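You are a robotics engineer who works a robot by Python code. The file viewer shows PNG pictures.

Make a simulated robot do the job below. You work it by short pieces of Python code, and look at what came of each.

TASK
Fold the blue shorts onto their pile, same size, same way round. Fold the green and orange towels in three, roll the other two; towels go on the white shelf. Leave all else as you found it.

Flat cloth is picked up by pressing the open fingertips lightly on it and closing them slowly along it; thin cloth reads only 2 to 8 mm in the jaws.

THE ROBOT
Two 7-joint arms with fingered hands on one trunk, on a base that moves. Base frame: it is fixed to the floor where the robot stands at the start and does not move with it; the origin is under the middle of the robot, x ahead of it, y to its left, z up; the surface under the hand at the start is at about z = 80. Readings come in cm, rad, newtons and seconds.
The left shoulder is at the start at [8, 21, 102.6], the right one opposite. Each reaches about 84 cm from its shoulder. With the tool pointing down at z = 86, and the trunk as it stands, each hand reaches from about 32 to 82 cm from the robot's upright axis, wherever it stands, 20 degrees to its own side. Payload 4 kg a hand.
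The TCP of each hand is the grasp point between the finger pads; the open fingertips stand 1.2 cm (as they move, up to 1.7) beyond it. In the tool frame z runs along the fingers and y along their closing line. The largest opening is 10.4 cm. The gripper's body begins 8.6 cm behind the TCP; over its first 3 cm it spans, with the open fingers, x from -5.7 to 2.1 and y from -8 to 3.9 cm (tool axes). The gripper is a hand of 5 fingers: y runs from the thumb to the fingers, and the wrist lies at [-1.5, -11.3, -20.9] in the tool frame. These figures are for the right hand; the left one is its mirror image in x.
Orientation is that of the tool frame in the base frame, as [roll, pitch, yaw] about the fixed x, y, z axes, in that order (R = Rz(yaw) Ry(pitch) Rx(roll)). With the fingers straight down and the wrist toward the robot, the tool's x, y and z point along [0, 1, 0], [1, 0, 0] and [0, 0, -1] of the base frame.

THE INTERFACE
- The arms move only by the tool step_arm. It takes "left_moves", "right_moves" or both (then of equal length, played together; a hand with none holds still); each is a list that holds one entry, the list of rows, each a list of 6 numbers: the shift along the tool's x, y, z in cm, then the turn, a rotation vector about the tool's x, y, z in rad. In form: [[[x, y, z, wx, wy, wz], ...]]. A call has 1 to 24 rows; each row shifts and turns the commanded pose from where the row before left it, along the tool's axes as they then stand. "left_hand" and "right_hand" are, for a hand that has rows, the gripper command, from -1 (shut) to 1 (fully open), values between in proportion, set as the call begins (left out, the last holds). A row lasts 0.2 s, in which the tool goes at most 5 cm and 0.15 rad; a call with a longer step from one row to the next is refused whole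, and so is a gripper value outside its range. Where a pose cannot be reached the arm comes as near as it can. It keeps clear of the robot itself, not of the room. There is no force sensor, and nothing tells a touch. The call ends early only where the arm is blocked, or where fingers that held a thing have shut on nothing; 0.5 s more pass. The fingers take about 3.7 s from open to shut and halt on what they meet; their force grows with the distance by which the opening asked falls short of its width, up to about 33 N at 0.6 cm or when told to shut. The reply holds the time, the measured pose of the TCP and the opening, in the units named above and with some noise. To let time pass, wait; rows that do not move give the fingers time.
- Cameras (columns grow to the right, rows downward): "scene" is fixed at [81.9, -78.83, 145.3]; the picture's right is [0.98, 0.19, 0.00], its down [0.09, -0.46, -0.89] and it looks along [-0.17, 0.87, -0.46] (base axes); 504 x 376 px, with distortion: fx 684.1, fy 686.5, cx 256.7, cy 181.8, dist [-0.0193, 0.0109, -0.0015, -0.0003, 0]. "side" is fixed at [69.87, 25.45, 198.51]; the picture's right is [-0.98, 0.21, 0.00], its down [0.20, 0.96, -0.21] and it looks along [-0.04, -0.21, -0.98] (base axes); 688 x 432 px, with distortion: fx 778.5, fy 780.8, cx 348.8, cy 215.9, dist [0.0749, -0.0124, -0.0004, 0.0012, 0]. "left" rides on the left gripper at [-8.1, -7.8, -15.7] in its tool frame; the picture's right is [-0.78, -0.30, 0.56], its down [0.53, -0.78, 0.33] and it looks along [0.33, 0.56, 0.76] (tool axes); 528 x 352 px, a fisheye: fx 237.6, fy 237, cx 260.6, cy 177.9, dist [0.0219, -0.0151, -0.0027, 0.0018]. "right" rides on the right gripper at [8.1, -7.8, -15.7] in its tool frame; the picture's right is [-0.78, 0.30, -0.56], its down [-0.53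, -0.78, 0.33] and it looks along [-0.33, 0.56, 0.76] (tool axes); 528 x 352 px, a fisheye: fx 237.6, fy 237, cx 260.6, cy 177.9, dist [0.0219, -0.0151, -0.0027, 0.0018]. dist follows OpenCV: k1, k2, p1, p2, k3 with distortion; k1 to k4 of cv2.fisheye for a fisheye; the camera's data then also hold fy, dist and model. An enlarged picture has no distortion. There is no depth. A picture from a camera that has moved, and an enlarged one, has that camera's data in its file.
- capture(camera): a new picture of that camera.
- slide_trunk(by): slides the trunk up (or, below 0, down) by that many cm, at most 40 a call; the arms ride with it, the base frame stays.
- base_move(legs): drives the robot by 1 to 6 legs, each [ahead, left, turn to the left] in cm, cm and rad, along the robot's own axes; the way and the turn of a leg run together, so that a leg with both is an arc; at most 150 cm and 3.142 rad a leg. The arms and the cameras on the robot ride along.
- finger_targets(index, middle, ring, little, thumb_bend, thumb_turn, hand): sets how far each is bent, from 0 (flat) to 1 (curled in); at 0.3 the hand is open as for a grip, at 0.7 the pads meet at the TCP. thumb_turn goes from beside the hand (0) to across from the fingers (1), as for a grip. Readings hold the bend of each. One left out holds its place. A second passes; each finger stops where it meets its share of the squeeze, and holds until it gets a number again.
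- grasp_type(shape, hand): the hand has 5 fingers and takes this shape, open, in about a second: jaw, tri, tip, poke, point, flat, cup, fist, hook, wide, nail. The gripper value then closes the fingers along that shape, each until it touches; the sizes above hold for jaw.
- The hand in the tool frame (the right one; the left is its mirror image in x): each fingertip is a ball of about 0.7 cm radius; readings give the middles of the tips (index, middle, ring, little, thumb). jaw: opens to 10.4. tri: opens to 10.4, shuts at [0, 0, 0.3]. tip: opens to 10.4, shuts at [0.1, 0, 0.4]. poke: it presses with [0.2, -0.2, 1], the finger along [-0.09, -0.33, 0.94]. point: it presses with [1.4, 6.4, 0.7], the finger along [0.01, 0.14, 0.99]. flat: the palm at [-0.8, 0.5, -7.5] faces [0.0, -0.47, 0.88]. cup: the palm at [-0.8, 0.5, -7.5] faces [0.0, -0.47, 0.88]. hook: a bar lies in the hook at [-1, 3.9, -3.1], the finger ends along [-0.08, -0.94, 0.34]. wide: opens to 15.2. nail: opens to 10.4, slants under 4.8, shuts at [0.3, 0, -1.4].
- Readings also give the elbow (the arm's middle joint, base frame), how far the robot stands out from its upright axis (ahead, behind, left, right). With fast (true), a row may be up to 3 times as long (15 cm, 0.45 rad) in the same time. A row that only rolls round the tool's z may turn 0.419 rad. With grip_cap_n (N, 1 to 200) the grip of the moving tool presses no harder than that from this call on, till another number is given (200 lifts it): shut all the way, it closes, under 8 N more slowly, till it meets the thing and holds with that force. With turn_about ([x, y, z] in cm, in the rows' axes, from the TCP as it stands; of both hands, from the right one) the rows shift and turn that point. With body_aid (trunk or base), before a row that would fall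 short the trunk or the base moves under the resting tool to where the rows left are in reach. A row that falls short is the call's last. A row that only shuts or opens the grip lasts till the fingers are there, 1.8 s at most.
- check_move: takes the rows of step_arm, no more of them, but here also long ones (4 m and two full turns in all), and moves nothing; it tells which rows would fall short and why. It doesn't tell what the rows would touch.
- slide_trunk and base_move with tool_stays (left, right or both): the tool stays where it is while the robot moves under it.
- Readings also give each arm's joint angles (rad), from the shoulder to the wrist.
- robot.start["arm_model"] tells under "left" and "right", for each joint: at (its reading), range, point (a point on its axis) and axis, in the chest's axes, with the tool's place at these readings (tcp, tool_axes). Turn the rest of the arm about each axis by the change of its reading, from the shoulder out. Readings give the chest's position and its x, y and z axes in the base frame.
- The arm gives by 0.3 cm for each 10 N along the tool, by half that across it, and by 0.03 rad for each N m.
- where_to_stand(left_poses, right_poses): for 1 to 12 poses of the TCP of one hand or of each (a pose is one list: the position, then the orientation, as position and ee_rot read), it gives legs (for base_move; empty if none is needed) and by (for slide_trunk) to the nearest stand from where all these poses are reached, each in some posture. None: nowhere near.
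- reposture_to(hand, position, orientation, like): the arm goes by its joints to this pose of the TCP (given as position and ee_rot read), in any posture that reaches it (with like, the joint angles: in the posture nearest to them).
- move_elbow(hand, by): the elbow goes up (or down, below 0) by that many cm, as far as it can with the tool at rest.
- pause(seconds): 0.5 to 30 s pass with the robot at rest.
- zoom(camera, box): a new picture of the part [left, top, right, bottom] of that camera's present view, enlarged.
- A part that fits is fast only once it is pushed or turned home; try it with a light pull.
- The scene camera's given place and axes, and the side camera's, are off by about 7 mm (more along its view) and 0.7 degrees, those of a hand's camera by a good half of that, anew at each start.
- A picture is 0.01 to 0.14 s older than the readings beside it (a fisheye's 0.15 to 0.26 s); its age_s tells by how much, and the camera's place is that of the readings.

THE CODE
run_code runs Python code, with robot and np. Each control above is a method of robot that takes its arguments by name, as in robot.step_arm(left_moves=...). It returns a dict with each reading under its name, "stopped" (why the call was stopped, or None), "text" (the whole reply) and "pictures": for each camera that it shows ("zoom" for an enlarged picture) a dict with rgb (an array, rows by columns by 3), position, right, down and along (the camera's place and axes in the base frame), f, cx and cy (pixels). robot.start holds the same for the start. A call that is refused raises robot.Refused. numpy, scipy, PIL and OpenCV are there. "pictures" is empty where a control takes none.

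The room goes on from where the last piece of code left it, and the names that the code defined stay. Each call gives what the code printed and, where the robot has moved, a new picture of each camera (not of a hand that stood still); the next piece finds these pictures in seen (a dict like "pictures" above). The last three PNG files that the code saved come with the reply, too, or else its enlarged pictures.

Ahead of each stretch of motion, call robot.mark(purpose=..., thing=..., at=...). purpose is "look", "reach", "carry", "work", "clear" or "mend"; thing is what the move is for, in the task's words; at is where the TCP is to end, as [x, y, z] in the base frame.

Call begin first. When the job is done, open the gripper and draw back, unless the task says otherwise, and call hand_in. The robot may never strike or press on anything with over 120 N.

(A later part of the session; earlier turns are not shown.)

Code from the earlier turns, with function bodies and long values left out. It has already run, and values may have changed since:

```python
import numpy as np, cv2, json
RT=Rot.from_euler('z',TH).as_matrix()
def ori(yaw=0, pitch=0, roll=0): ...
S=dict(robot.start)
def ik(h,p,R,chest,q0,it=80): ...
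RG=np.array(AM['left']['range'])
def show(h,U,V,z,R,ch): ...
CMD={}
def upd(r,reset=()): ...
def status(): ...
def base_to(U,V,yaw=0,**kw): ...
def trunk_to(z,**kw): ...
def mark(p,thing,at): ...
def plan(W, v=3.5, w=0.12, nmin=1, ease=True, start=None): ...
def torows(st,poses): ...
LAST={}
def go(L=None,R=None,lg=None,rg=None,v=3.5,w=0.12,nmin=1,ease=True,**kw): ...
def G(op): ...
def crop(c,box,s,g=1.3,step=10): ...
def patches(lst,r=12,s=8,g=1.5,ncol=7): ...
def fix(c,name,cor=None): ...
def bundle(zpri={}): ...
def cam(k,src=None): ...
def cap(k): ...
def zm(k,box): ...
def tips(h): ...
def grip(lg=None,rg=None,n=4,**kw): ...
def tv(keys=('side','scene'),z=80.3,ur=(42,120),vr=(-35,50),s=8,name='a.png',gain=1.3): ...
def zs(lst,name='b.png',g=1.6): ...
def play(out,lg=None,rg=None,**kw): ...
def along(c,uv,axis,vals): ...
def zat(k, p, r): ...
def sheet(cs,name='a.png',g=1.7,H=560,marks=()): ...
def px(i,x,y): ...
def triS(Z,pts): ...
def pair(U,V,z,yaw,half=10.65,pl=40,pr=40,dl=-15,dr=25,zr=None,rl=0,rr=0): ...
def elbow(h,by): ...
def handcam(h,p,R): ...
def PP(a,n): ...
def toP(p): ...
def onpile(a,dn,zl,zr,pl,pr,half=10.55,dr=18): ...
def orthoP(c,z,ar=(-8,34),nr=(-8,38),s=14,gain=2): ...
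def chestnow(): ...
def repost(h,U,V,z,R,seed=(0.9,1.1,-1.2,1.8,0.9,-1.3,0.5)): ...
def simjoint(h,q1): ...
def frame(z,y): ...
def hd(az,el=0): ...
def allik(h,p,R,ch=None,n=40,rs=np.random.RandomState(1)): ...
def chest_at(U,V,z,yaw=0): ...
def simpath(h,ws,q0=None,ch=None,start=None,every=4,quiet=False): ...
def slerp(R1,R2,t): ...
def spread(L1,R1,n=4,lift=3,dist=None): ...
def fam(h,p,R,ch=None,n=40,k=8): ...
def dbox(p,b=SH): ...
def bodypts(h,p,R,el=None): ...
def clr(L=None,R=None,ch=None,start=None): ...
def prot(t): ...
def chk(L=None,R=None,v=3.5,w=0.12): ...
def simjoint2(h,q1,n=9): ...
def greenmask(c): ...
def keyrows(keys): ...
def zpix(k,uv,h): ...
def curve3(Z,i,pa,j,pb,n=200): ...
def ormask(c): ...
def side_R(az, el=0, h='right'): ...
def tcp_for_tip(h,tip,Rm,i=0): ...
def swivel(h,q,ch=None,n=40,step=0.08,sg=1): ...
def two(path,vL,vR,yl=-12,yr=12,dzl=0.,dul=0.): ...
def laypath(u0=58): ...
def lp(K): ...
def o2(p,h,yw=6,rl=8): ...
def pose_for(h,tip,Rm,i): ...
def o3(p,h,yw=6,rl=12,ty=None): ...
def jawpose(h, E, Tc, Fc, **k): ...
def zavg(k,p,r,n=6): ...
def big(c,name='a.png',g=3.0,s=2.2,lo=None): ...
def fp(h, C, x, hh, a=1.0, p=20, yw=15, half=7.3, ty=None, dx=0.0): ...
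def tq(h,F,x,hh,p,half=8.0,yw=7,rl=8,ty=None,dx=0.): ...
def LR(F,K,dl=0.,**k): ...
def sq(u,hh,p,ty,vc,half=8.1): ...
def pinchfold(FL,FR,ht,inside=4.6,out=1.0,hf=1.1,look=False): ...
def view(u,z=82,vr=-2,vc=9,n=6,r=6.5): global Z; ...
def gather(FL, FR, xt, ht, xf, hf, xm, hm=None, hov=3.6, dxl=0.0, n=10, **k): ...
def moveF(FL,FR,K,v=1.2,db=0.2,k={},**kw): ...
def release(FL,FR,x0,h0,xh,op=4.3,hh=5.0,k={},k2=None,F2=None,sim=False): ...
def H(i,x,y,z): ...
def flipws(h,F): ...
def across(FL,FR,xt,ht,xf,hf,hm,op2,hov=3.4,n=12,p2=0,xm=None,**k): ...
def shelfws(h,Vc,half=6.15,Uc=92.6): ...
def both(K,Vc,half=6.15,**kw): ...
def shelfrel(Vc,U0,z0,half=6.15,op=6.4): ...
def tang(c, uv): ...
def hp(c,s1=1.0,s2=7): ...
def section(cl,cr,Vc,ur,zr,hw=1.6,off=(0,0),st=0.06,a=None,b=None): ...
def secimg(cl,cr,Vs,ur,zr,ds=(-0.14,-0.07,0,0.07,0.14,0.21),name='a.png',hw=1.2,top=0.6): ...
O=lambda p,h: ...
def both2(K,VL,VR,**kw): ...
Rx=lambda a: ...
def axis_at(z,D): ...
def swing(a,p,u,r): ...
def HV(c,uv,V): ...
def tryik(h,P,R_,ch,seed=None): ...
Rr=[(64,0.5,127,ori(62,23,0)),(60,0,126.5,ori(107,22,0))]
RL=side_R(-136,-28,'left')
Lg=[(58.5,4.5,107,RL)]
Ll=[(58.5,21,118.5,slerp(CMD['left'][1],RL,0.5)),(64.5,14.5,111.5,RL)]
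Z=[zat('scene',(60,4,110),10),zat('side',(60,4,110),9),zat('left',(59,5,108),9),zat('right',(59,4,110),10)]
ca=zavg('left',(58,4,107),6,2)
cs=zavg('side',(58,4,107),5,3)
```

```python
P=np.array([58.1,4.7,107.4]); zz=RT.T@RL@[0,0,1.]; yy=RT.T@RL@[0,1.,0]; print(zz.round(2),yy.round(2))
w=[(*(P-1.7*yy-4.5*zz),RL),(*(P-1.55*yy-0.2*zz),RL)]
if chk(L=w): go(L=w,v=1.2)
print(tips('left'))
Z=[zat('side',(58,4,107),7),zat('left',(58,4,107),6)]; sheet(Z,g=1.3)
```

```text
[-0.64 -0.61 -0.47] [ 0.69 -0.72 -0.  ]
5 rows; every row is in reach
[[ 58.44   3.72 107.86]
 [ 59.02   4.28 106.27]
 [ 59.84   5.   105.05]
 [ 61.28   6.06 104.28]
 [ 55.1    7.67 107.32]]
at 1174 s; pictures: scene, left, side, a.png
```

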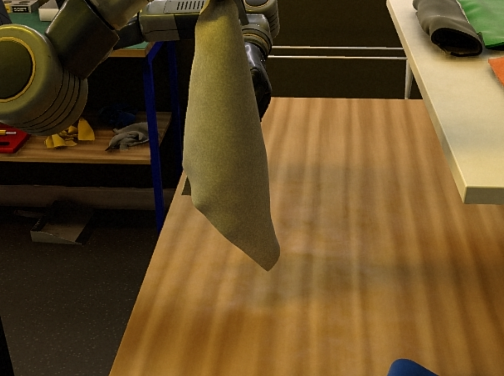

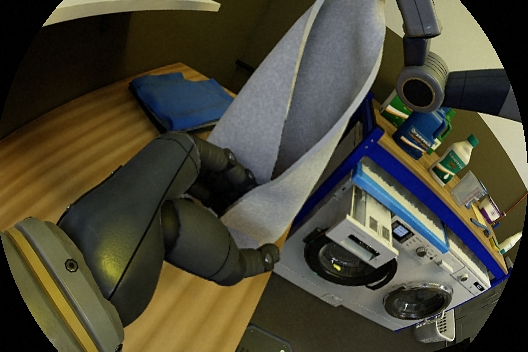

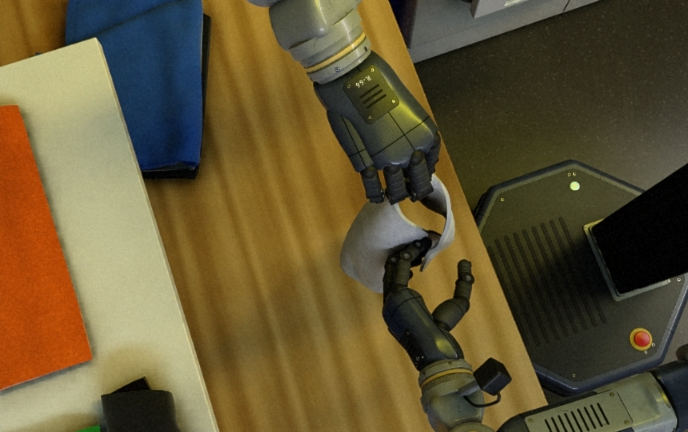

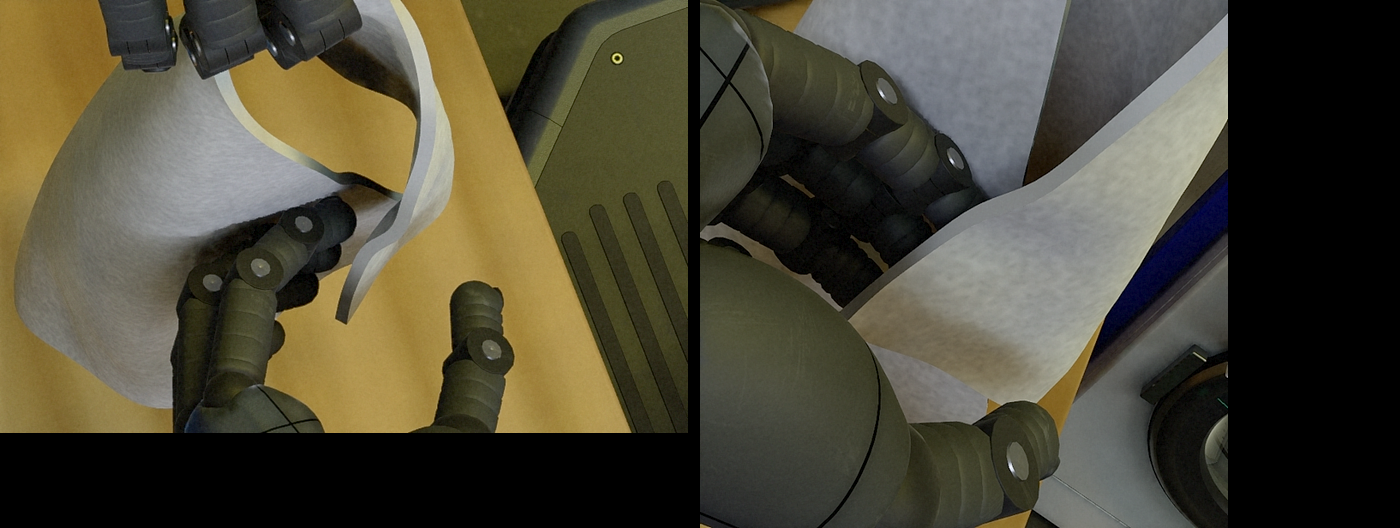

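```python
go(L=[(*(P-0.5*yy+0.25*zz),RL)],nmin=7,ease=False,lg=-1,grip_cap_n=20); print(S['left_opening'])
if S['left_opening']>0.6: grip(lg=-1,n=2)
Z=[zat('side',(58,4,107),7),zat('left',(58,4,107),6)]; sheet(Z,g=1.3)
kk=dict(yw=10,rl=4,ty=0)
L1=(57,19.2,120,o3(40,'left',**kk)); R1=(57,-1.2,120,o3(40,'right',**kk))
Ls,Rs=spread(L1,R1,n=4,lift=3)
print([np.round(a[:3],0) for a in Ls],[np.round(a[:3],0) for a in Rs], np.linalg.norm(CMD['left'][0]-CMD['right'][0]))
for h,ws in(('right',Rs),('left',Ls)):
    q,mm,me=simpath(h,ws,every=4); print(h,mm,me)
```

```text
0.0
[array([ 57.,   9., 112.]), array([ 57.,  13., 116.]), array([ 57.,  17., 118.]), array([ 57.,  19., 120.])] [array([ 59.,  -1., 128.]), array([ 59.,  -2., 127.]), array([ 58.,  -2., 124.]), array([ 57.,  -1., 120.])] 19.979207153143882
  [ 60.  -0. 127.] [ 0.63  0.99 -0.76  1.52  1.84 -1.77 -0.98] e0.0 elbow [ 44. -28. 123.]
  [ 59.  -1. 128.] [ 0.85  0.78 -0.74  1.89  1.63 -1.56 -0.69] e0.0 elbow [ 38. -28. 119.]
  [ 58.  -2. 127.] [ 1.03  0.43 -0.81  2.25  1.2  -1.41 -0.45] e0.0 elbow [ 30. -23. 113.]
  [ 58.  -2. 123.] [ 1.06 -0.41 -0.87  2.48  0.55 -1.21 -0.73] e0.0 elbow [ 17.  -2. 114.]
  [ 57.  -1. 120.] [ 0.86 -0.87 -0.78  2.44  0.42 -0.67 -0.95] e0.0 elbow [  9.   5. 123.]
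right 0.08306894869893933 0.01575167155890678
  [ 58.   6. 108.] [-0.14  0.33  0.09  1.34  1.14 -1.62 -0.26] e0.0 elbow [ 33.  28. 112.]
  [ 57.  10. 113.] [-0.1   0.14  0.12  1.88  0.94 -1.52 -0.15] e0.0 elbow [ 27.  29. 111.]
  [ 57.  15. 117.] [-0.11 -0.07  0.11  2.26  0.66 -1.3  -0.12] e0.0 elbow [ 21.  30. 111.]
  [ 57.  18. 119.] [-0.15 -0.39 -0.07  2.44  0.11 -0.79  0.02] e0.0 elbow [ 12.  32. 114.]
  [ 57.  19. 120.] [-0.09 -0.49 -0.23  2.44 -0.2  -0.61  0.15] e0.0 elbow [  9.  31. 116.]
left 0.12263307982836968 0.018108224084279055
at 1178 s; pictures: scene, left, side, a.png
```

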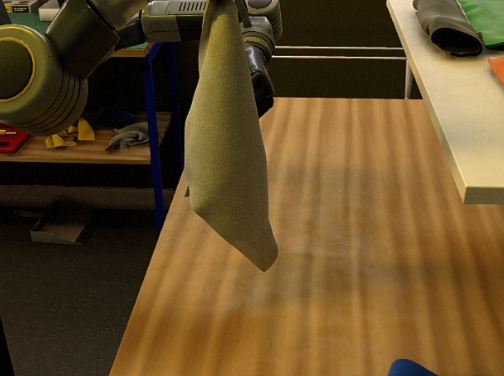

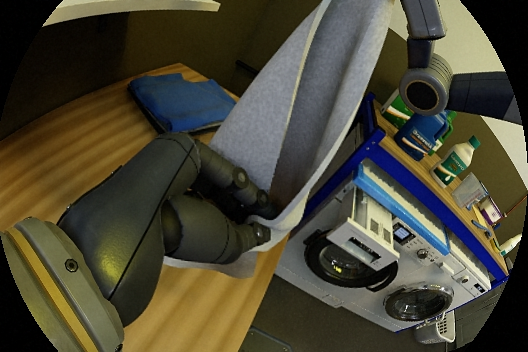

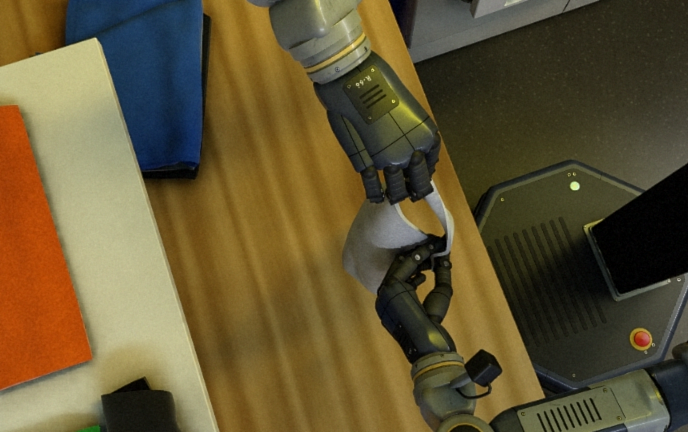

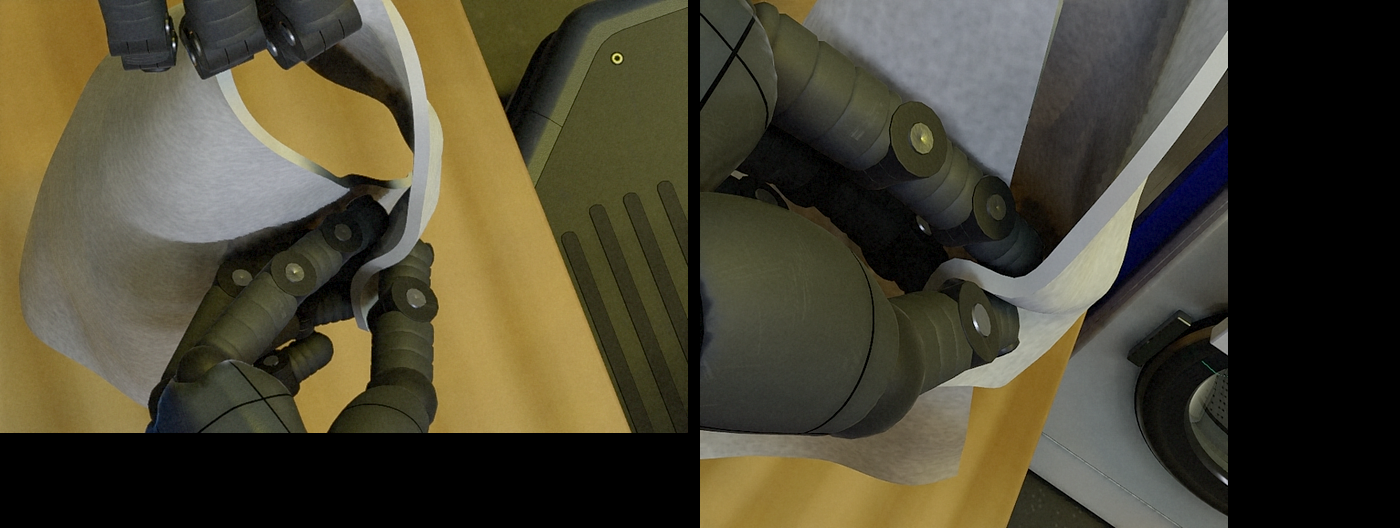

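```python
kk=dict(yw=8,rl=4,ty=0)
L1=(63,19.0,122,o3(30,'left',**kk)); R1=(63,-1.0,122,o3(30,'right',**kk))
Ls,Rs=spread(L1,R1,n=4,lift=3)
ok=True
for h,ws in(('right',Rs),('left',Ls)):
    q,mm,me=simpath(h,ws,every=8); print(h,mm,me); ok&=me<0.3
if ok and chk(L=Ls,R=Rs):
    mark('work','white towel',R1[:3]); go(L=Ls,R=Rs,v=2.2,w=0.10); robot.pause(seconds=1.0)
status()
Z=[zat('scene',(63,9,103),22),zat('side',(63,9,115),16),cap('left'),cap('right')]; sheet(Z,g=1.3)
```

```text
[ 60.  -0. 127.] [ 0.63  1.   -0.76  1.51  1.84 -1.77 -0.98] e0.0 elbow [ 44. -28. 123.]
  [ 62.  -2. 128.] [ 0.91  0.69 -0.81  2.12  1.2  -1.38 -0.25] e0.0 elbow [ 35. -28. 117.]
  [ 63.  -1. 122.] [ 0.75  0.16 -1.13  2.33 -0.15 -1.26  0.34] e0.0 elbow [ 27. -16. 111.]
right 0.22073928791498476 0.014077431531019606
  [ 58.   6. 108.] [-0.14  0.34  0.09  1.34  1.13 -1.62 -0.25] e0.0 elbow [ 33.  28. 112.]
  [ 61.  15. 119.] [-0.1   0.19  0.07  2.17  0.51 -1.49  0.02] e0.0 elbow [ 29.  29. 111.]
  [ 63.  19. 122.] [-0.24  0.07 -0.06  2.33 -0.11 -1.23  0.17] e0.0 elbow [ 25.  30. 111.]
left 0.24025654156761522 0.01037116089303641
16 rows; every row is in reach
STOPPED: stopped in row 17 (right hand): the arm was blocked; the commanded pose is now the measured one
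SHORT/STOP clock: 1182.5
left_position: [59.67, 24.67, 120.69]
left_ee_rot: [2.727, 0.205, 1.419]
left_opening: 0.0
left_shape: jaw
left_bend: [0.7, 0.71, 0.72, 0.72, 0.7, 1.0]
left_fingertips: [[-1.09, 0.34, 0.44], [0.96, 0.29, 0.55], [2.69, -0.04, 0.04], [4.26, 0.05, -1.21], [0.12, -0.76, 0.41]]
left_joint angles: [-0.162, 0.126, 0.01, 2.288, 0.211, -1.358, 0.072]
left_elbow: [23.0, 32.4, 111.0]
right_position: [62.38, 5.81, 124.57]
right_ee_rot: [2.631, -0.047, 2.102]
right_opening: 0.0
right_shape: jaw
right_bend: [0.69, 0.7, 0.72, 0.72, 0.7, 1.0]
right_fingertips: [[0.74, 0.44, 0.46], [-1.12, 0.41, 
extra: {'stopped in row 17 (right hand)': 'the arm was blocked; the commanded pose is now the measured one'}
t=1182.5 base U,V=16.6,8.8 yaw 0.3 chest z 141.0
left T [ 62.15  17.52 120.69] cmd-err [0. 0. 0.] rot err 0.000 open 0.0 q [-0.16  0.13  0.01  2.29  0.21 -1.36  0.07] elbow [ 27.  29. 111.]
right T [ 62.63  -1.53 124.57] cmd-err [0. 0. 0.] rot err 0.000 open 0.0 q [ 0.86  0.37 -0.99  2.33  0.43 -1.32  0.1 ] elbow [ 30. -21. 113.]
at 1185 s; pictures: scene, right, left, side, a.png
```

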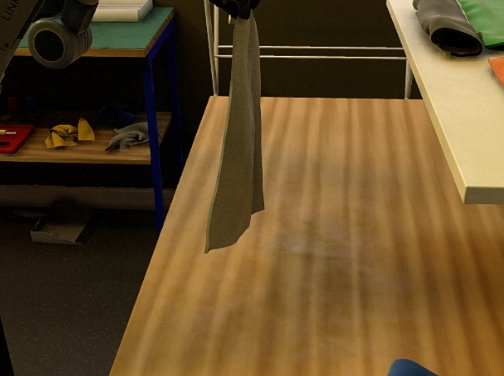

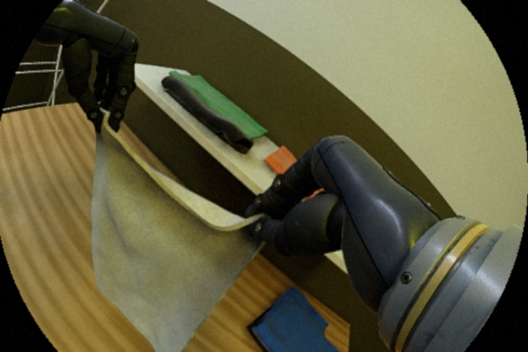

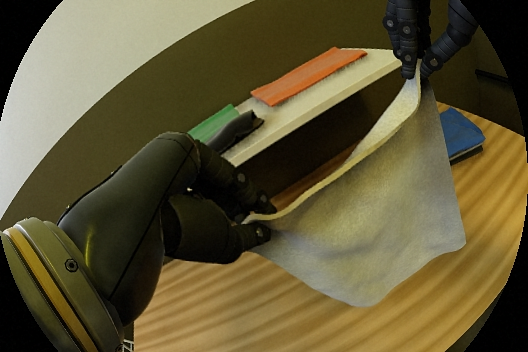

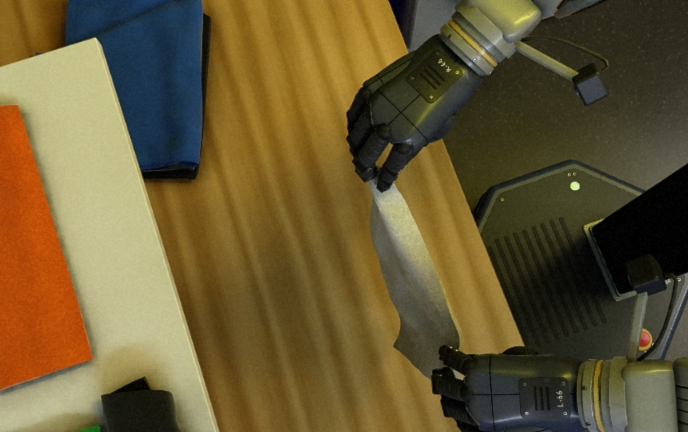

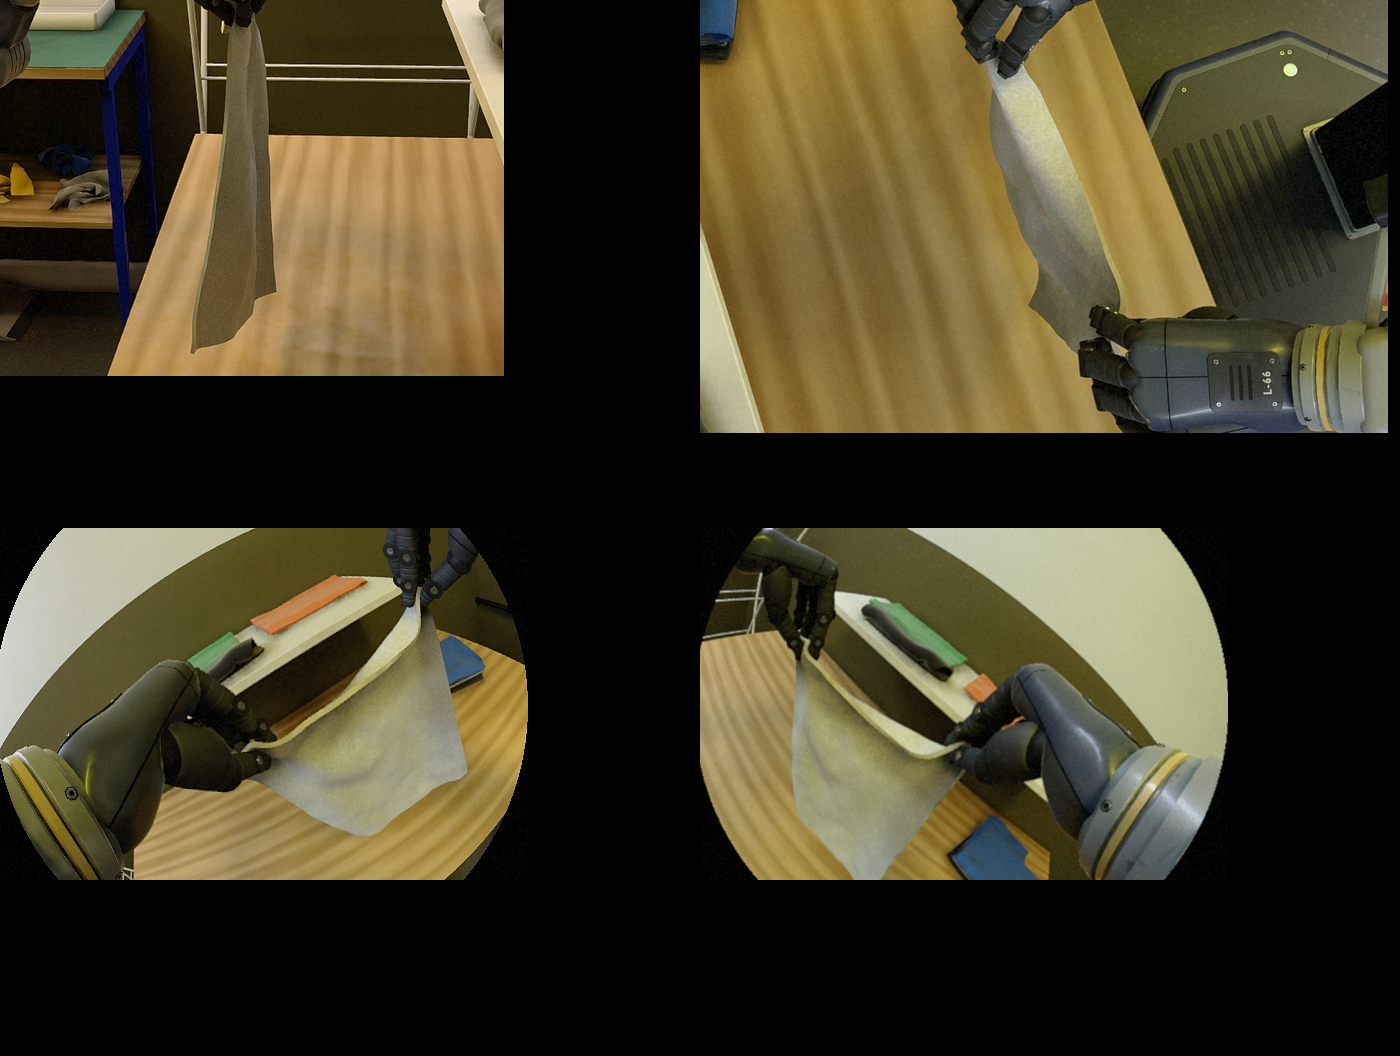

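```python
print(LAST['r']['text'][:1800])
Z=[zat('scene',(35,-15,113),25),zat('side',(40,-15,118),25)]; sheet(Z,g=1.8)
print(RG.round(2))
```

```text
clock: 1182.5
left_position: [59.67, 24.67, 120.69]
left_ee_rot: [2.727, 0.205, 1.419]
left_opening: 0.0
left_shape: jaw
left_bend: [0.7, 0.71, 0.72, 0.72, 0.7, 1.0]
left_fingertips: [[-1.09, 0.34, 0.44], [0.96, 0.29, 0.55], [2.69, -0.04, 0.04], [4.26, 0.05, -1.21], [0.12, -0.76, 0.41]]
left_joint angles: [-0.162, 0.126, 0.01, 2.288, 0.211, -1.358, 0.072]
left_elbow: [23.0, 32.4, 111.0]
right_position: [62.38, 5.81, 124.57]
right_ee_rot: [2.631, -0.047, 2.102]
right_opening: 0.0
right_shape: jaw
right_bend: [0.69, 0.7, 0.72, 0.72, 0.7, 1.0]
right_fingertips: [[0.74, 0.44, 0.46], [-1.12, 0.41, 0.47], [-2.75, -0.08, 0.14], [-4.2, 0.22, -1.18], [-0.08, -0.53, 0.37]]
right_joint angles: [0.864, 0.367, -0.988, 2.332, 0.433, -1.321, 0.099]
right_elbow: [32.5, -17.0, 112.6]
left joints allow a turn about the tool's z of: [4.189, -4.014]
right joints allow a turn about the tool's z of: [1.047, -4.014]
trunk travel left (down, up): [-78.5, 5.5]
robot x, y, heading: [15.46, 10.69, 0.122]
stands out: [49.0, 27.0, 28.0, 35.0]
chest position: [16.2, 10.62, 140.99]
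chest axes: [[0.9923, 0.1239, -0.002], [-0.1239, 0.9923, 0.0004], [0.002, -0.0001, 1.0]]
stopped in row 17 (right hand): the arm was blocked; the commanded pose is now the measured one
[[-1.87  1.87]
 [-1.15  2.16]
 [-2.57  2.57]
 [ 0.03  2.57]
 [-2.86  2.86]
 [-2.01  2.01]
 [-3.    3.  ]]
at 1186 s; pictures: a.png
```

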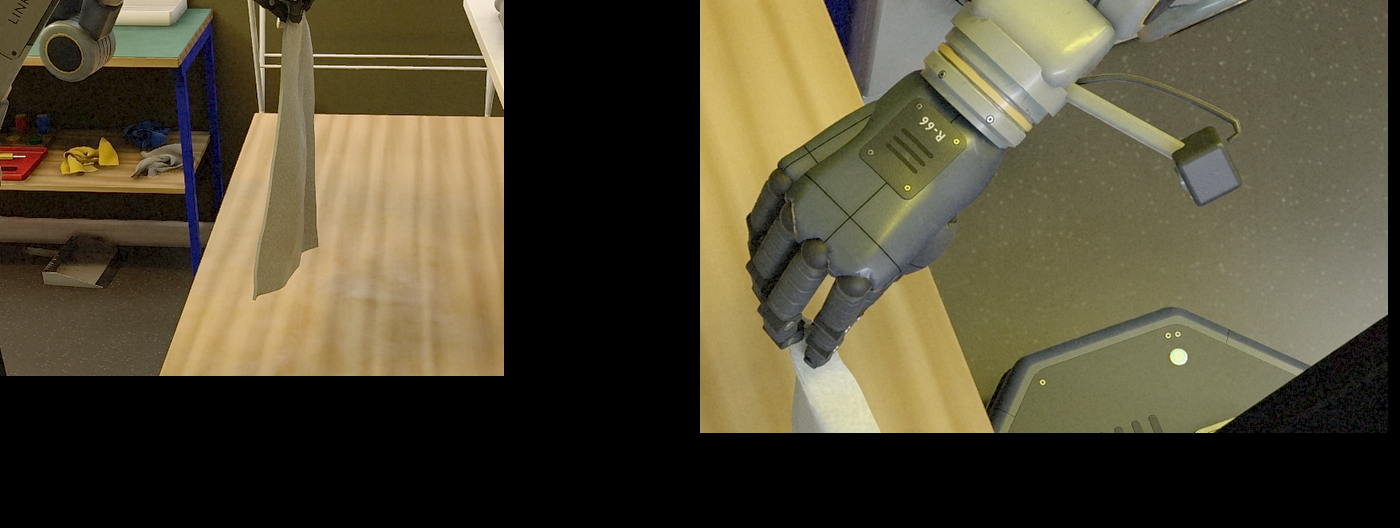

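```python
L1=(64,19.4,121,o3(28,'left',**kk)); R1=(64,-1.4,121,o3(28,'right',**kk))
if chk(L=[L1],R=[R1]): go(L=[L1],R=[R1],v=1.0,w=0.06); robot.pause(seconds=1.0)
status()
Z=[zat('scene',(63,9,103),22),zat('side',(63,9,115),16),zat('left',(63,9,108),20),zat('right',(63,9,108),20)]; sheet(Z,g=1.3)
```

```text
4 rows; every row is in reach
t=1187.5 base U,V=16.6,8.8 yaw 0.3 chest z 141.0
left T [ 64.    19.27 121.09] cmd-err [ 0.   -0.13  0.09] rot err 0.004 open 0.0 q [-0.23  0.11 -0.05  2.28 -0.1  -1.25  0.16] elbow [ 26.  30. 111.]
right T [ 63.89  -1.26 121.04] cmd-err [-0.11  0.14  0.04] rot err 0.002 open 0.0 q [ 0.73  0.19 -1.08  2.29 -0.1  -1.27  0.33] elbow [ 28. -17. 111.]
at 1190 s; pictures: scene, right, left, side, a.png
```

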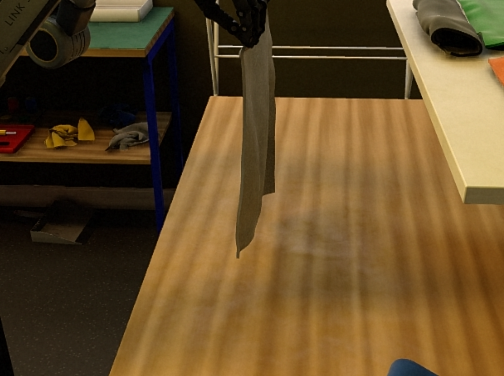

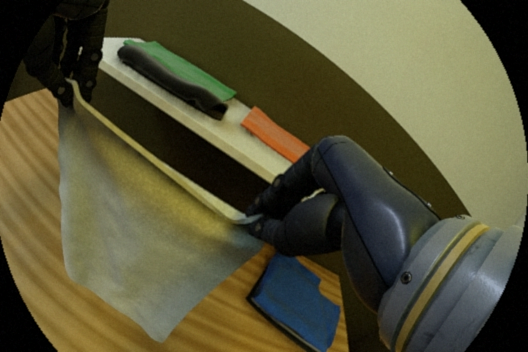

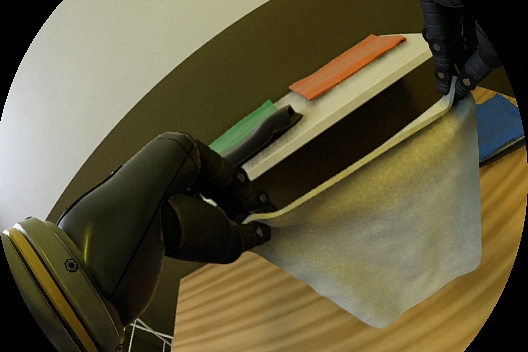

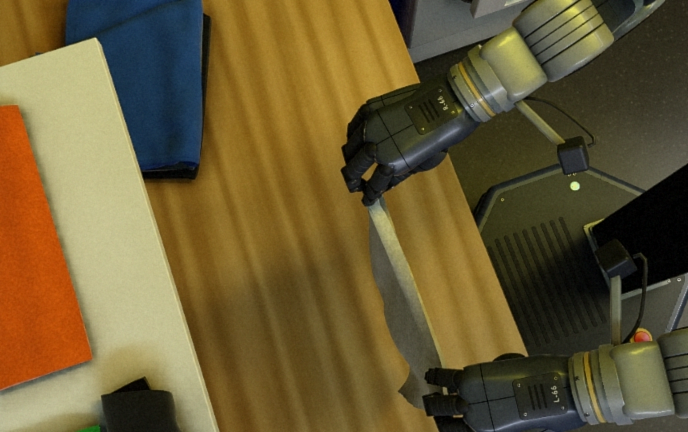

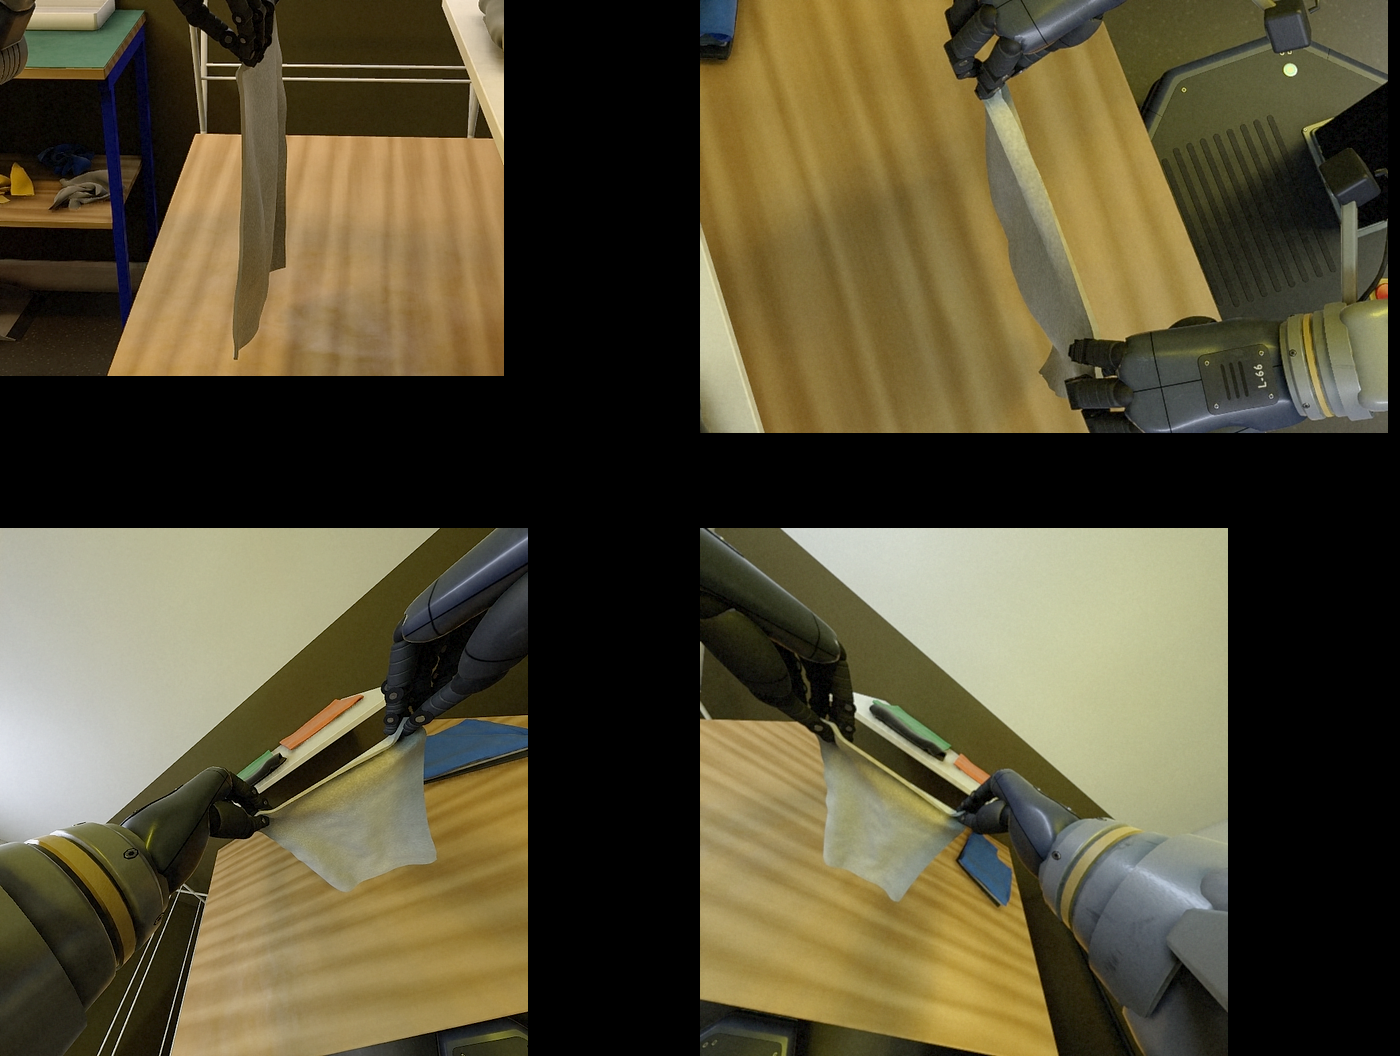

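```python
print('right',triS(Z,{0:(236,359),2:(436,860),3:(897,900)}))
print('left',triS(Z,{0:(286,267),1:(1040,372),2:(347,891),3:(826,863)}))
Z=[zat('left',(64,-1,121),5),zat('right',(64,19,121),5),zat('left',(64,19,121),4),zat('right',(64,-1,121),4)]; sheet(Z,g=1.3)
print(tips('left'),tips('right'))
```

```text
right (array([61.9, -3.2, 87.4]), [0.29, 0.5, 0.31])
left (array([64.6, 18.2, 85.8]), [2.04, 1.7, 2.0, 1.37])
[[ 64.31  18.14 121.02]
 [ 64.64  20.13 120.67]
 [ 64.35  21.93 120.85]
 [ 64.07  23.63 121.89]
 [ 63.54  19.41 120.37]] [[ 64.35  -0.5  120.83]
 [ 64.62  -2.26 120.74]
 [ 64.27  -3.96 120.69]
 [ 64.13  -5.53 121.9 ]
 [ 63.61  -1.34 120.46]]
at 1190 s; pictures: a.png
```

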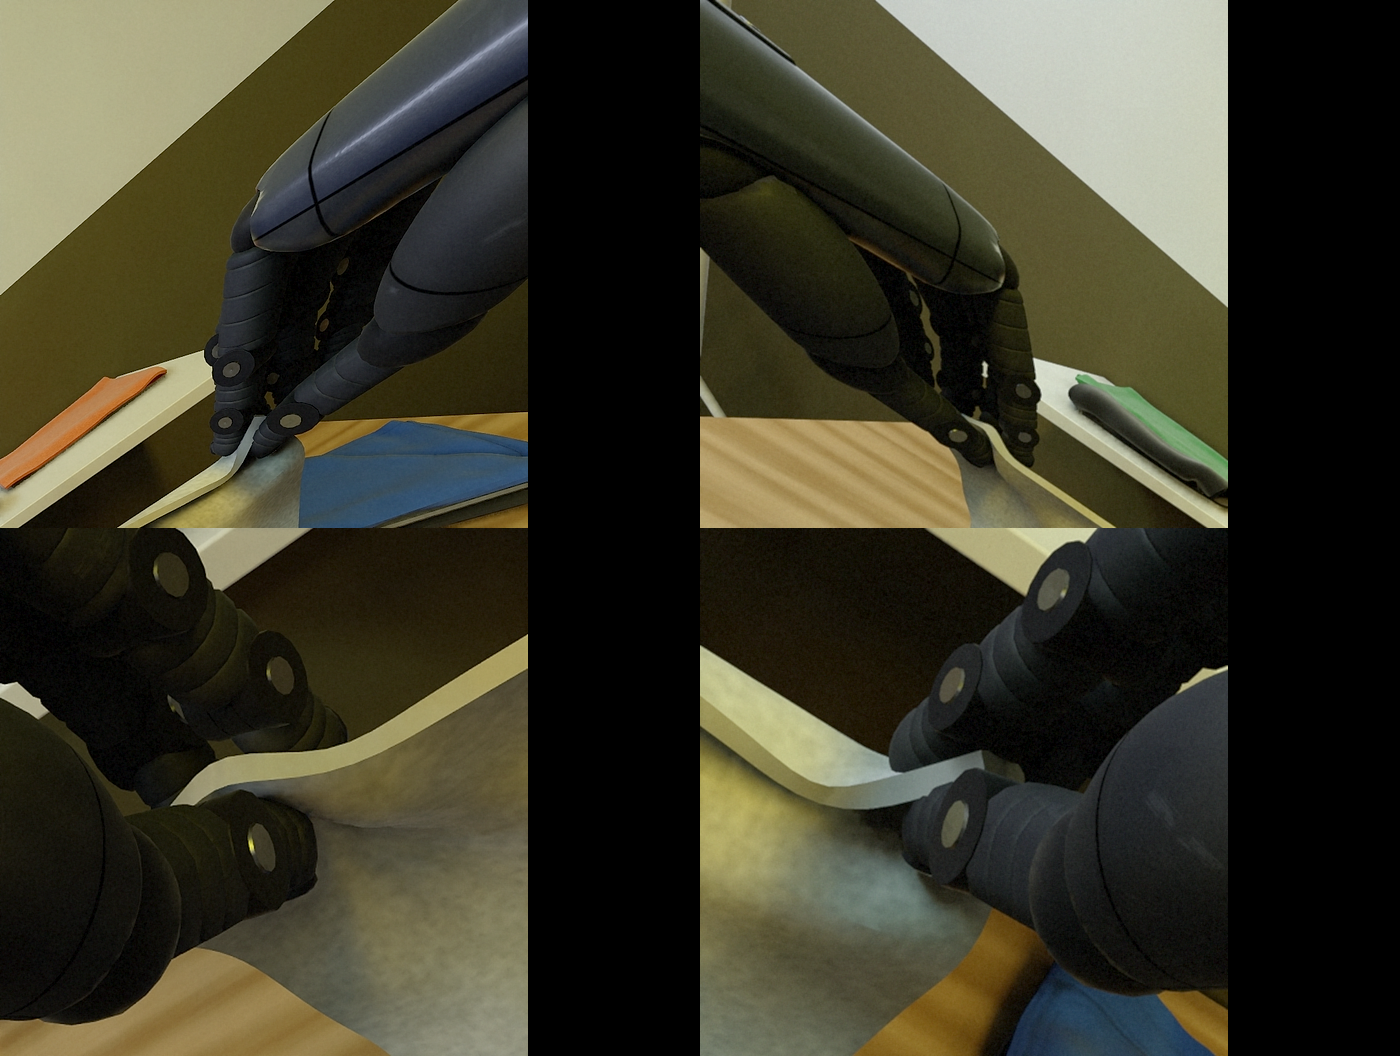

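```python
TY=0
def layws(h,x0=58.5,Vc=9.0,half=10.3):
    s=1 if h=='left' else -1; V=Vc+s*half
    K=[(x0-0.5,116,24),(x0+2.0,113,24),(x0+9,106.3,24),(x0+18,97.5,26),(x0+26,89.8,28),(x0+30.2,85.6,32)]
    K2=[(x0+29.2,84.6,40),(x0+27.0,83.7,46),(x0+25.3,82.9,50)]
    f=lambda K:[(u,V,z,o3(p,h,**kk)) for u,z,p in K]
    return f(K),f(K2)
for bu,cz in [(16.6,141),(16.6,135),(16.6,131)]:
    ch=chest_at(bu,8.8,cz)
    for h in('left','right'):
        a,b=layws(h); p,R_=CMD[h]; st=(p+[0,0,cz-141],R_)
        q,mm,me=simpath(h,a+b,ch=ch,start=st,every=4,quiet=(cz!=135)); print(bu,cz,h,'margin %.2f err %.1f'%(mm,me))
```

```text
16.6 141 left margin 0.02 err 22.7
16.6 141 right margin 0.02 err 21.9
  [ 61.  19. 116.] [-0.23  0.06 -0.05  2.36 -0.1  -1.31  0.16] e0.0 elbow [ 25.  30. 105.]
  [ 64.  19. 110.] [-0.22 -0.01 -0.04  2.21 -0.07 -1.14  0.14] e0.0 elbow [ 23.  30. 105.]
  [ 73.  19. 101.] [-0.18  0.12  0.    1.72  0.01 -0.75  0.07] e0.0 elbow [ 26.  29. 105.]
  [83. 19. 92.] [-0.13  0.36 -0.01  1.09  0.11 -0.33 -0.04] e0.0 elbow [ 34.  29. 106.]
  [87. 19. 84.] [-0.07  0.64 -0.34  0.26  0.3   0.48  0.04] e0.0 elbow [ 41.  29. 110.]
  [84. 19. 83.] [-0.13  0.62 -0.32  0.08  0.32  0.83  0.05] e0.0 elbow [ 41.  28. 109.]
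16.6 135 left margin 0.04 err 0.0
  [ 61.  -1. 116.] [ 0.72  0.15 -1.1   2.36 -0.13 -1.33  0.31] e0.0 elbow [ 27. -16. 105.]
  [ 64.  -1. 110.] [ 0.8  -0.   -1.09  2.2  -0.11 -1.14  0.17] e0.0 elbow [ 23. -13. 105.]
  [ 73.  -1. 101.] [ 0.73  0.22 -1.07  1.72 -0.07 -0.76  0.37] e0.0 elbow [ 28. -17. 105.]
  [83. -1. 92.] [ 0.39  0.47 -0.9   1.09 -0.24 -0.35  0.76] e0.0 elbow [ 36. -19. 108.]
  [87. -1. 84.] [-0.26  0.66  0.68  0.26 -0.74  0.5   0.23] e0.0 elbow [ 41.  -7. 110.]
  [84. -1. 83.] [-0.21  0.62  0.74  0.08 -0.69  0.83  0.08] e0.0 elbow [ 41.  -8. 110.]
16.6 135 right margin 0.04 err 0.0
16.6 131 left margin 0.08 err 0.0
16.6 131 right margin 0.09 err 0.0
at 1190 s; pictures: none, as the robot has not moved
```

```python
aL,bL=layws('left'); aR,bR=layws('right')
if chk(L=aL[:4],R=aR[:4]) and clr(L=aL[:4],R=aR[:4])>2:
    mark('work','white towel',aR[3][:3])
    go(L=aL[:4],R=aR[:4],v=1.8,w=0.08)
status()
Z=[zat('scene',(68,9,88),20),zat('side',(66,9,84),18)]; sheet(Z,g=1.2)
```

```text
12 rows; every row is in reach
left shelf clr [24.2 26.  26.4 24.3 21.8 19.4 17.  15.1 13.5 12.6 12.3 12.1] min 12.1 | table clr min 18.7
right shelf clr [24.2 26.  26.4 24.3 21.8 19.4 17.  15.1 13.5 12.6 12.3 12.1] min 12.1 | table clr min 18.7
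t=1194.8 base U,V=16.6,8.8 yaw 0.3 chest z 141.0
left T [76.34 19.23 97.5 ] cmd-err [-0.16 -0.07  0.  ] rot err 0.003 open 0.0 q [-0.18  0.16  0.01  1.35  0.02 -0.41  0.05] elbow [ 28.  29. 111.]
right T [76.31 -1.24 97.5 ] cmd-err [-0.19  0.06  0.  ] rot err 0.003 open 0.0 q [ 0.62  0.24 -1.    1.36 -0.19 -0.42  0.51] elbow [ 29. -17. 112.]
at 1195 s; pictures: scene, right, left, side, a.png
```

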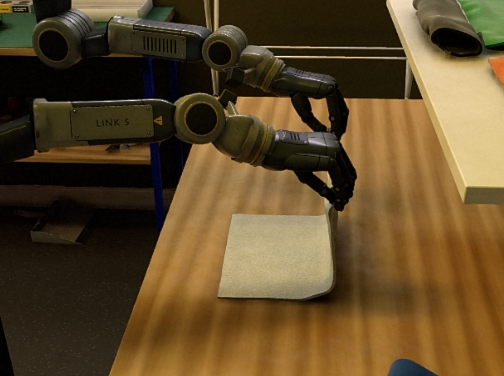

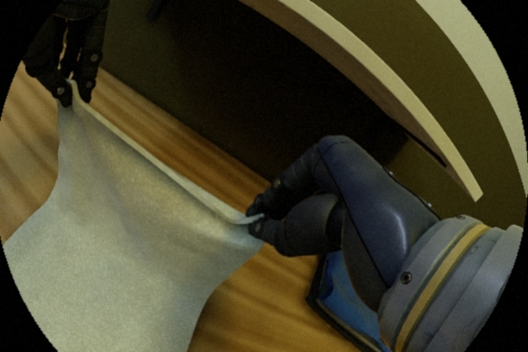

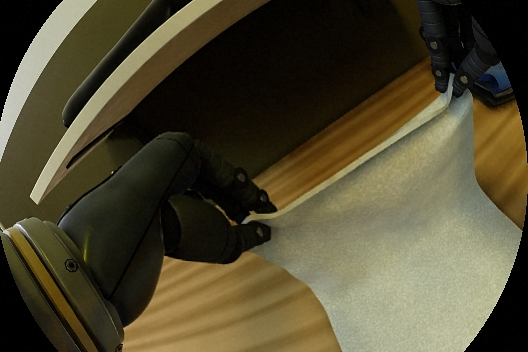

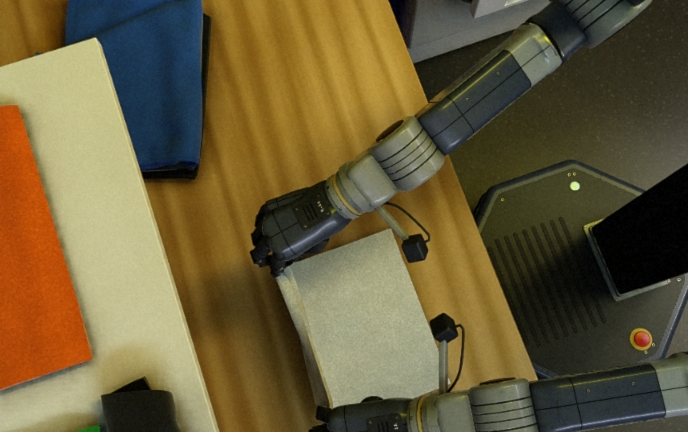

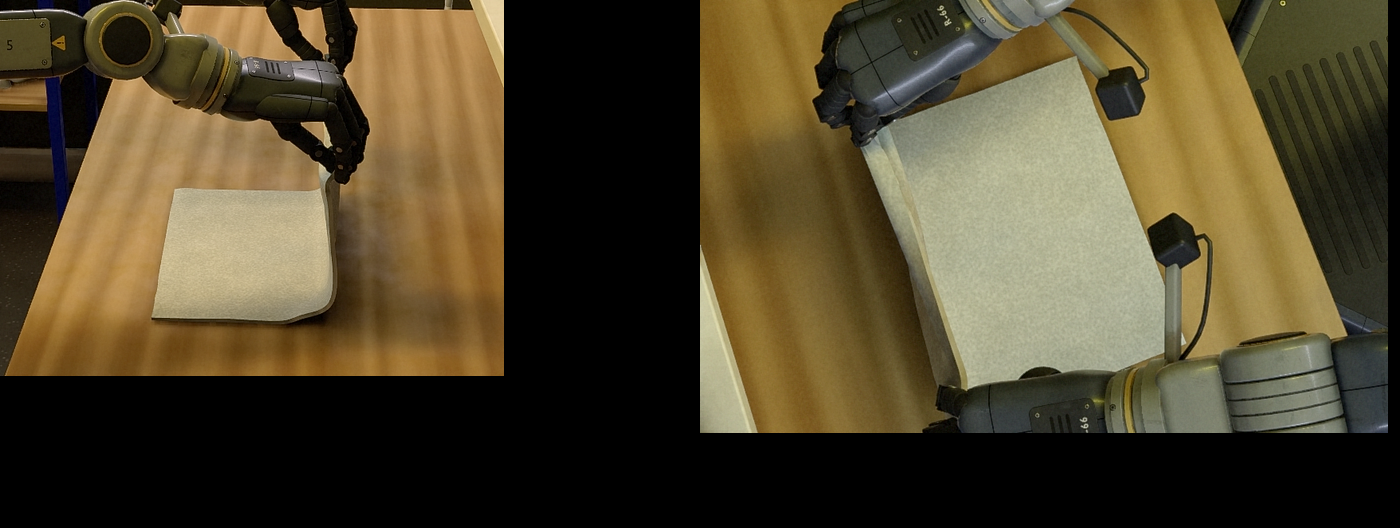

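```python
print(H(0,153,318,80.4),H(0,175,188,80.4),H(1,1076,57,80.4),H(1,1186,343,80.4),H(1,930,108,80.4))
trunk_to(120,tool_stays='both'); base_to(24.5,9,0,tool_stays='both'); status()
x0=58.7
for h in('left','right'):
    a,b=layws(h,x0); q,mm,me=simpath(h,a[4:]+b,every=3); print(h,mm,me)
```

```text
[58.9 -3.9 80.4] [58.1 21.3 80.4] [58.8 -3.6 80.4] [58.2 21.  80.4] [71.6 -3.5 80.4]
t=1201.0 base U,V=24.9,8.8 yaw -0.0 chest z 120.0
left T [76.32 19.28 97.55] cmd-err [0. 0. 0.] rot err 0.000 open 0.0 q [-0.22  0.19 -0.01  2.1  -0.04 -1.18  0.12] elbow [37. 29. 90.]
right T [76.29 -1.26 97.58] cmd-err [0. 0. 0.] rot err 0.000 open 0.0 q [ 0.68  0.32 -1.03  2.1  -0.02 -1.19  0.4 ] elbow [ 39. -19.  91.]
  [77. 19. 97.] [-0.21  0.19  0.    2.04 -0.03 -1.13  0.1 ] e0.0 elbow [37. 29. 90.]
  [84. 19. 91.] [-0.18  0.24  0.01  1.72  0.01 -0.83  0.07] e0.0 elbow [38. 29. 90.]
  [89. 19. 85.] [-0.17  0.25  0.02  1.41  0.03 -0.39  0.04] e0.0 elbow [38. 29. 90.]
  [84. 19. 83.] [-0.79  0.03  0.62  1.39  0.25  0.1  -0.2 ] e0.0 elbow [32. 29. 90.]
left 0.5242161887625709 0.03823028696309731
  [77. -1. 97.] [ 0.67  0.33 -1.03  2.05 -0.02 -1.14  0.41] e0.0 elbow [ 39. -19.  91.]
  [84. -1. 91.] [ 0.63  0.38 -1.01  1.73 -0.02 -0.84  0.46] e0.0 elbow [ 40. -20.  92.]
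  [89. -1. 85.] [ 0.53  0.35 -0.92  1.41 -0.27 -0.42  0.64] e0.0 elbow [ 40. -18.  91.]
  [84. -1. 83.] [ 0.2   0.03 -0.42  1.4  -2.46 -0.12  2.55] e0.0 elbow [ 32. -13.  90.]
right 0.39989924386329445 0.06478557017656478
at 1201 s; pictures: scene, side
```

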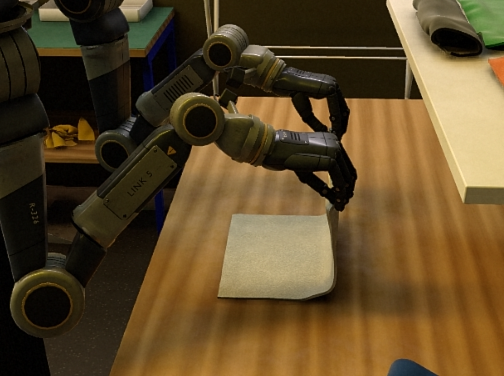

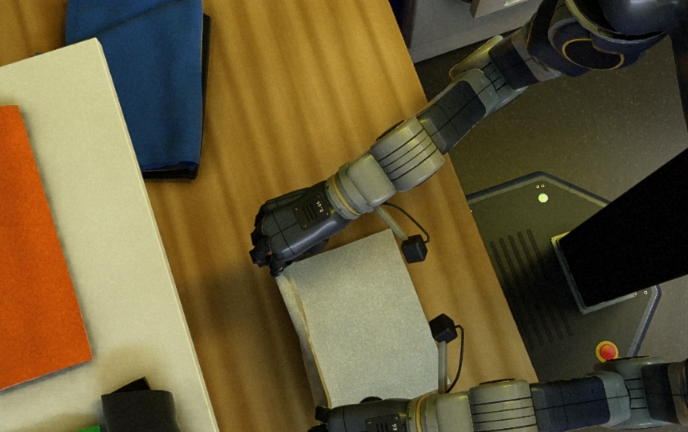

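```python
TY=1.5
kk=dict(yw=8,rl=4)
def lay2(h,pe=41):
    s=1 if h=='left' else -1; V=9.15+s*10.25; du=-s*0.28
    K=[(84.7,89.6,26),(88.7,85.3,28),(87.6,84.4,33),(85.6,83.5,38),(84.0,82.6,pe)]
    return [(u+du,V,z,o3(p,h,**kk)) for u,z,p in K]
for h in('left','right'):
    q,mm,me=simpath(h,lay2(h),every=3,quiet=True); print(h,q.round(2),mm,me)
Ls,Rs=lay2('left'),lay2('right')
if abs(q[4])<1.6 and chk(L=Ls,R=Rs) and clr(L=Ls,R=Rs)>2:
    mark('work','white towel',Rs[-1][:3]); go(L=Ls,R=Rs,v=1.4,w=0.07)
status(); view(85,z=82,r=7)
```

```text
left [-0.29  0.05  0.1   1.48 -0.36 -0.18  0.44] 0.5258706519512497 0.01614147948432584
right [ 0.66  0.11 -0.93  1.46 -0.34 -0.19  0.51] 0.5247201317618551 0.009172411101652714
9 rows; every row is in reach
left shelf clr [12.  12.1 12.8 13.8 14.8 16.5 18.9 21.3 22.5] min 12.0 | table clr min 2.2
right shelf clr [12.  11.9 12.6 13.5 14.5 16.3 18.7 21.2 22.3] min 11.9 | table clr min 2.2
t=1205.8 base U,V=24.9,8.8 yaw -0.0 chest z 120.0
left T [83.74 19.31 82.55] cmd-err [ 0.02 -0.09 -0.05] rot err 0.003 open 0.0 q [-0.31  0.04  0.1   1.49 -0.43 -0.19  0.5 ] elbow [32. 30. 90.]
right T [84.28 -0.99 82.63] cmd-err [0.   0.11 0.03] rot err 0.003 open 0.0 q [ 0.65  0.1  -0.9   1.47 -0.33 -0.18  0.48] elbow [ 33. -14.  90.]
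at 1206 s; pictures: scene, right, left, side, a.png
```

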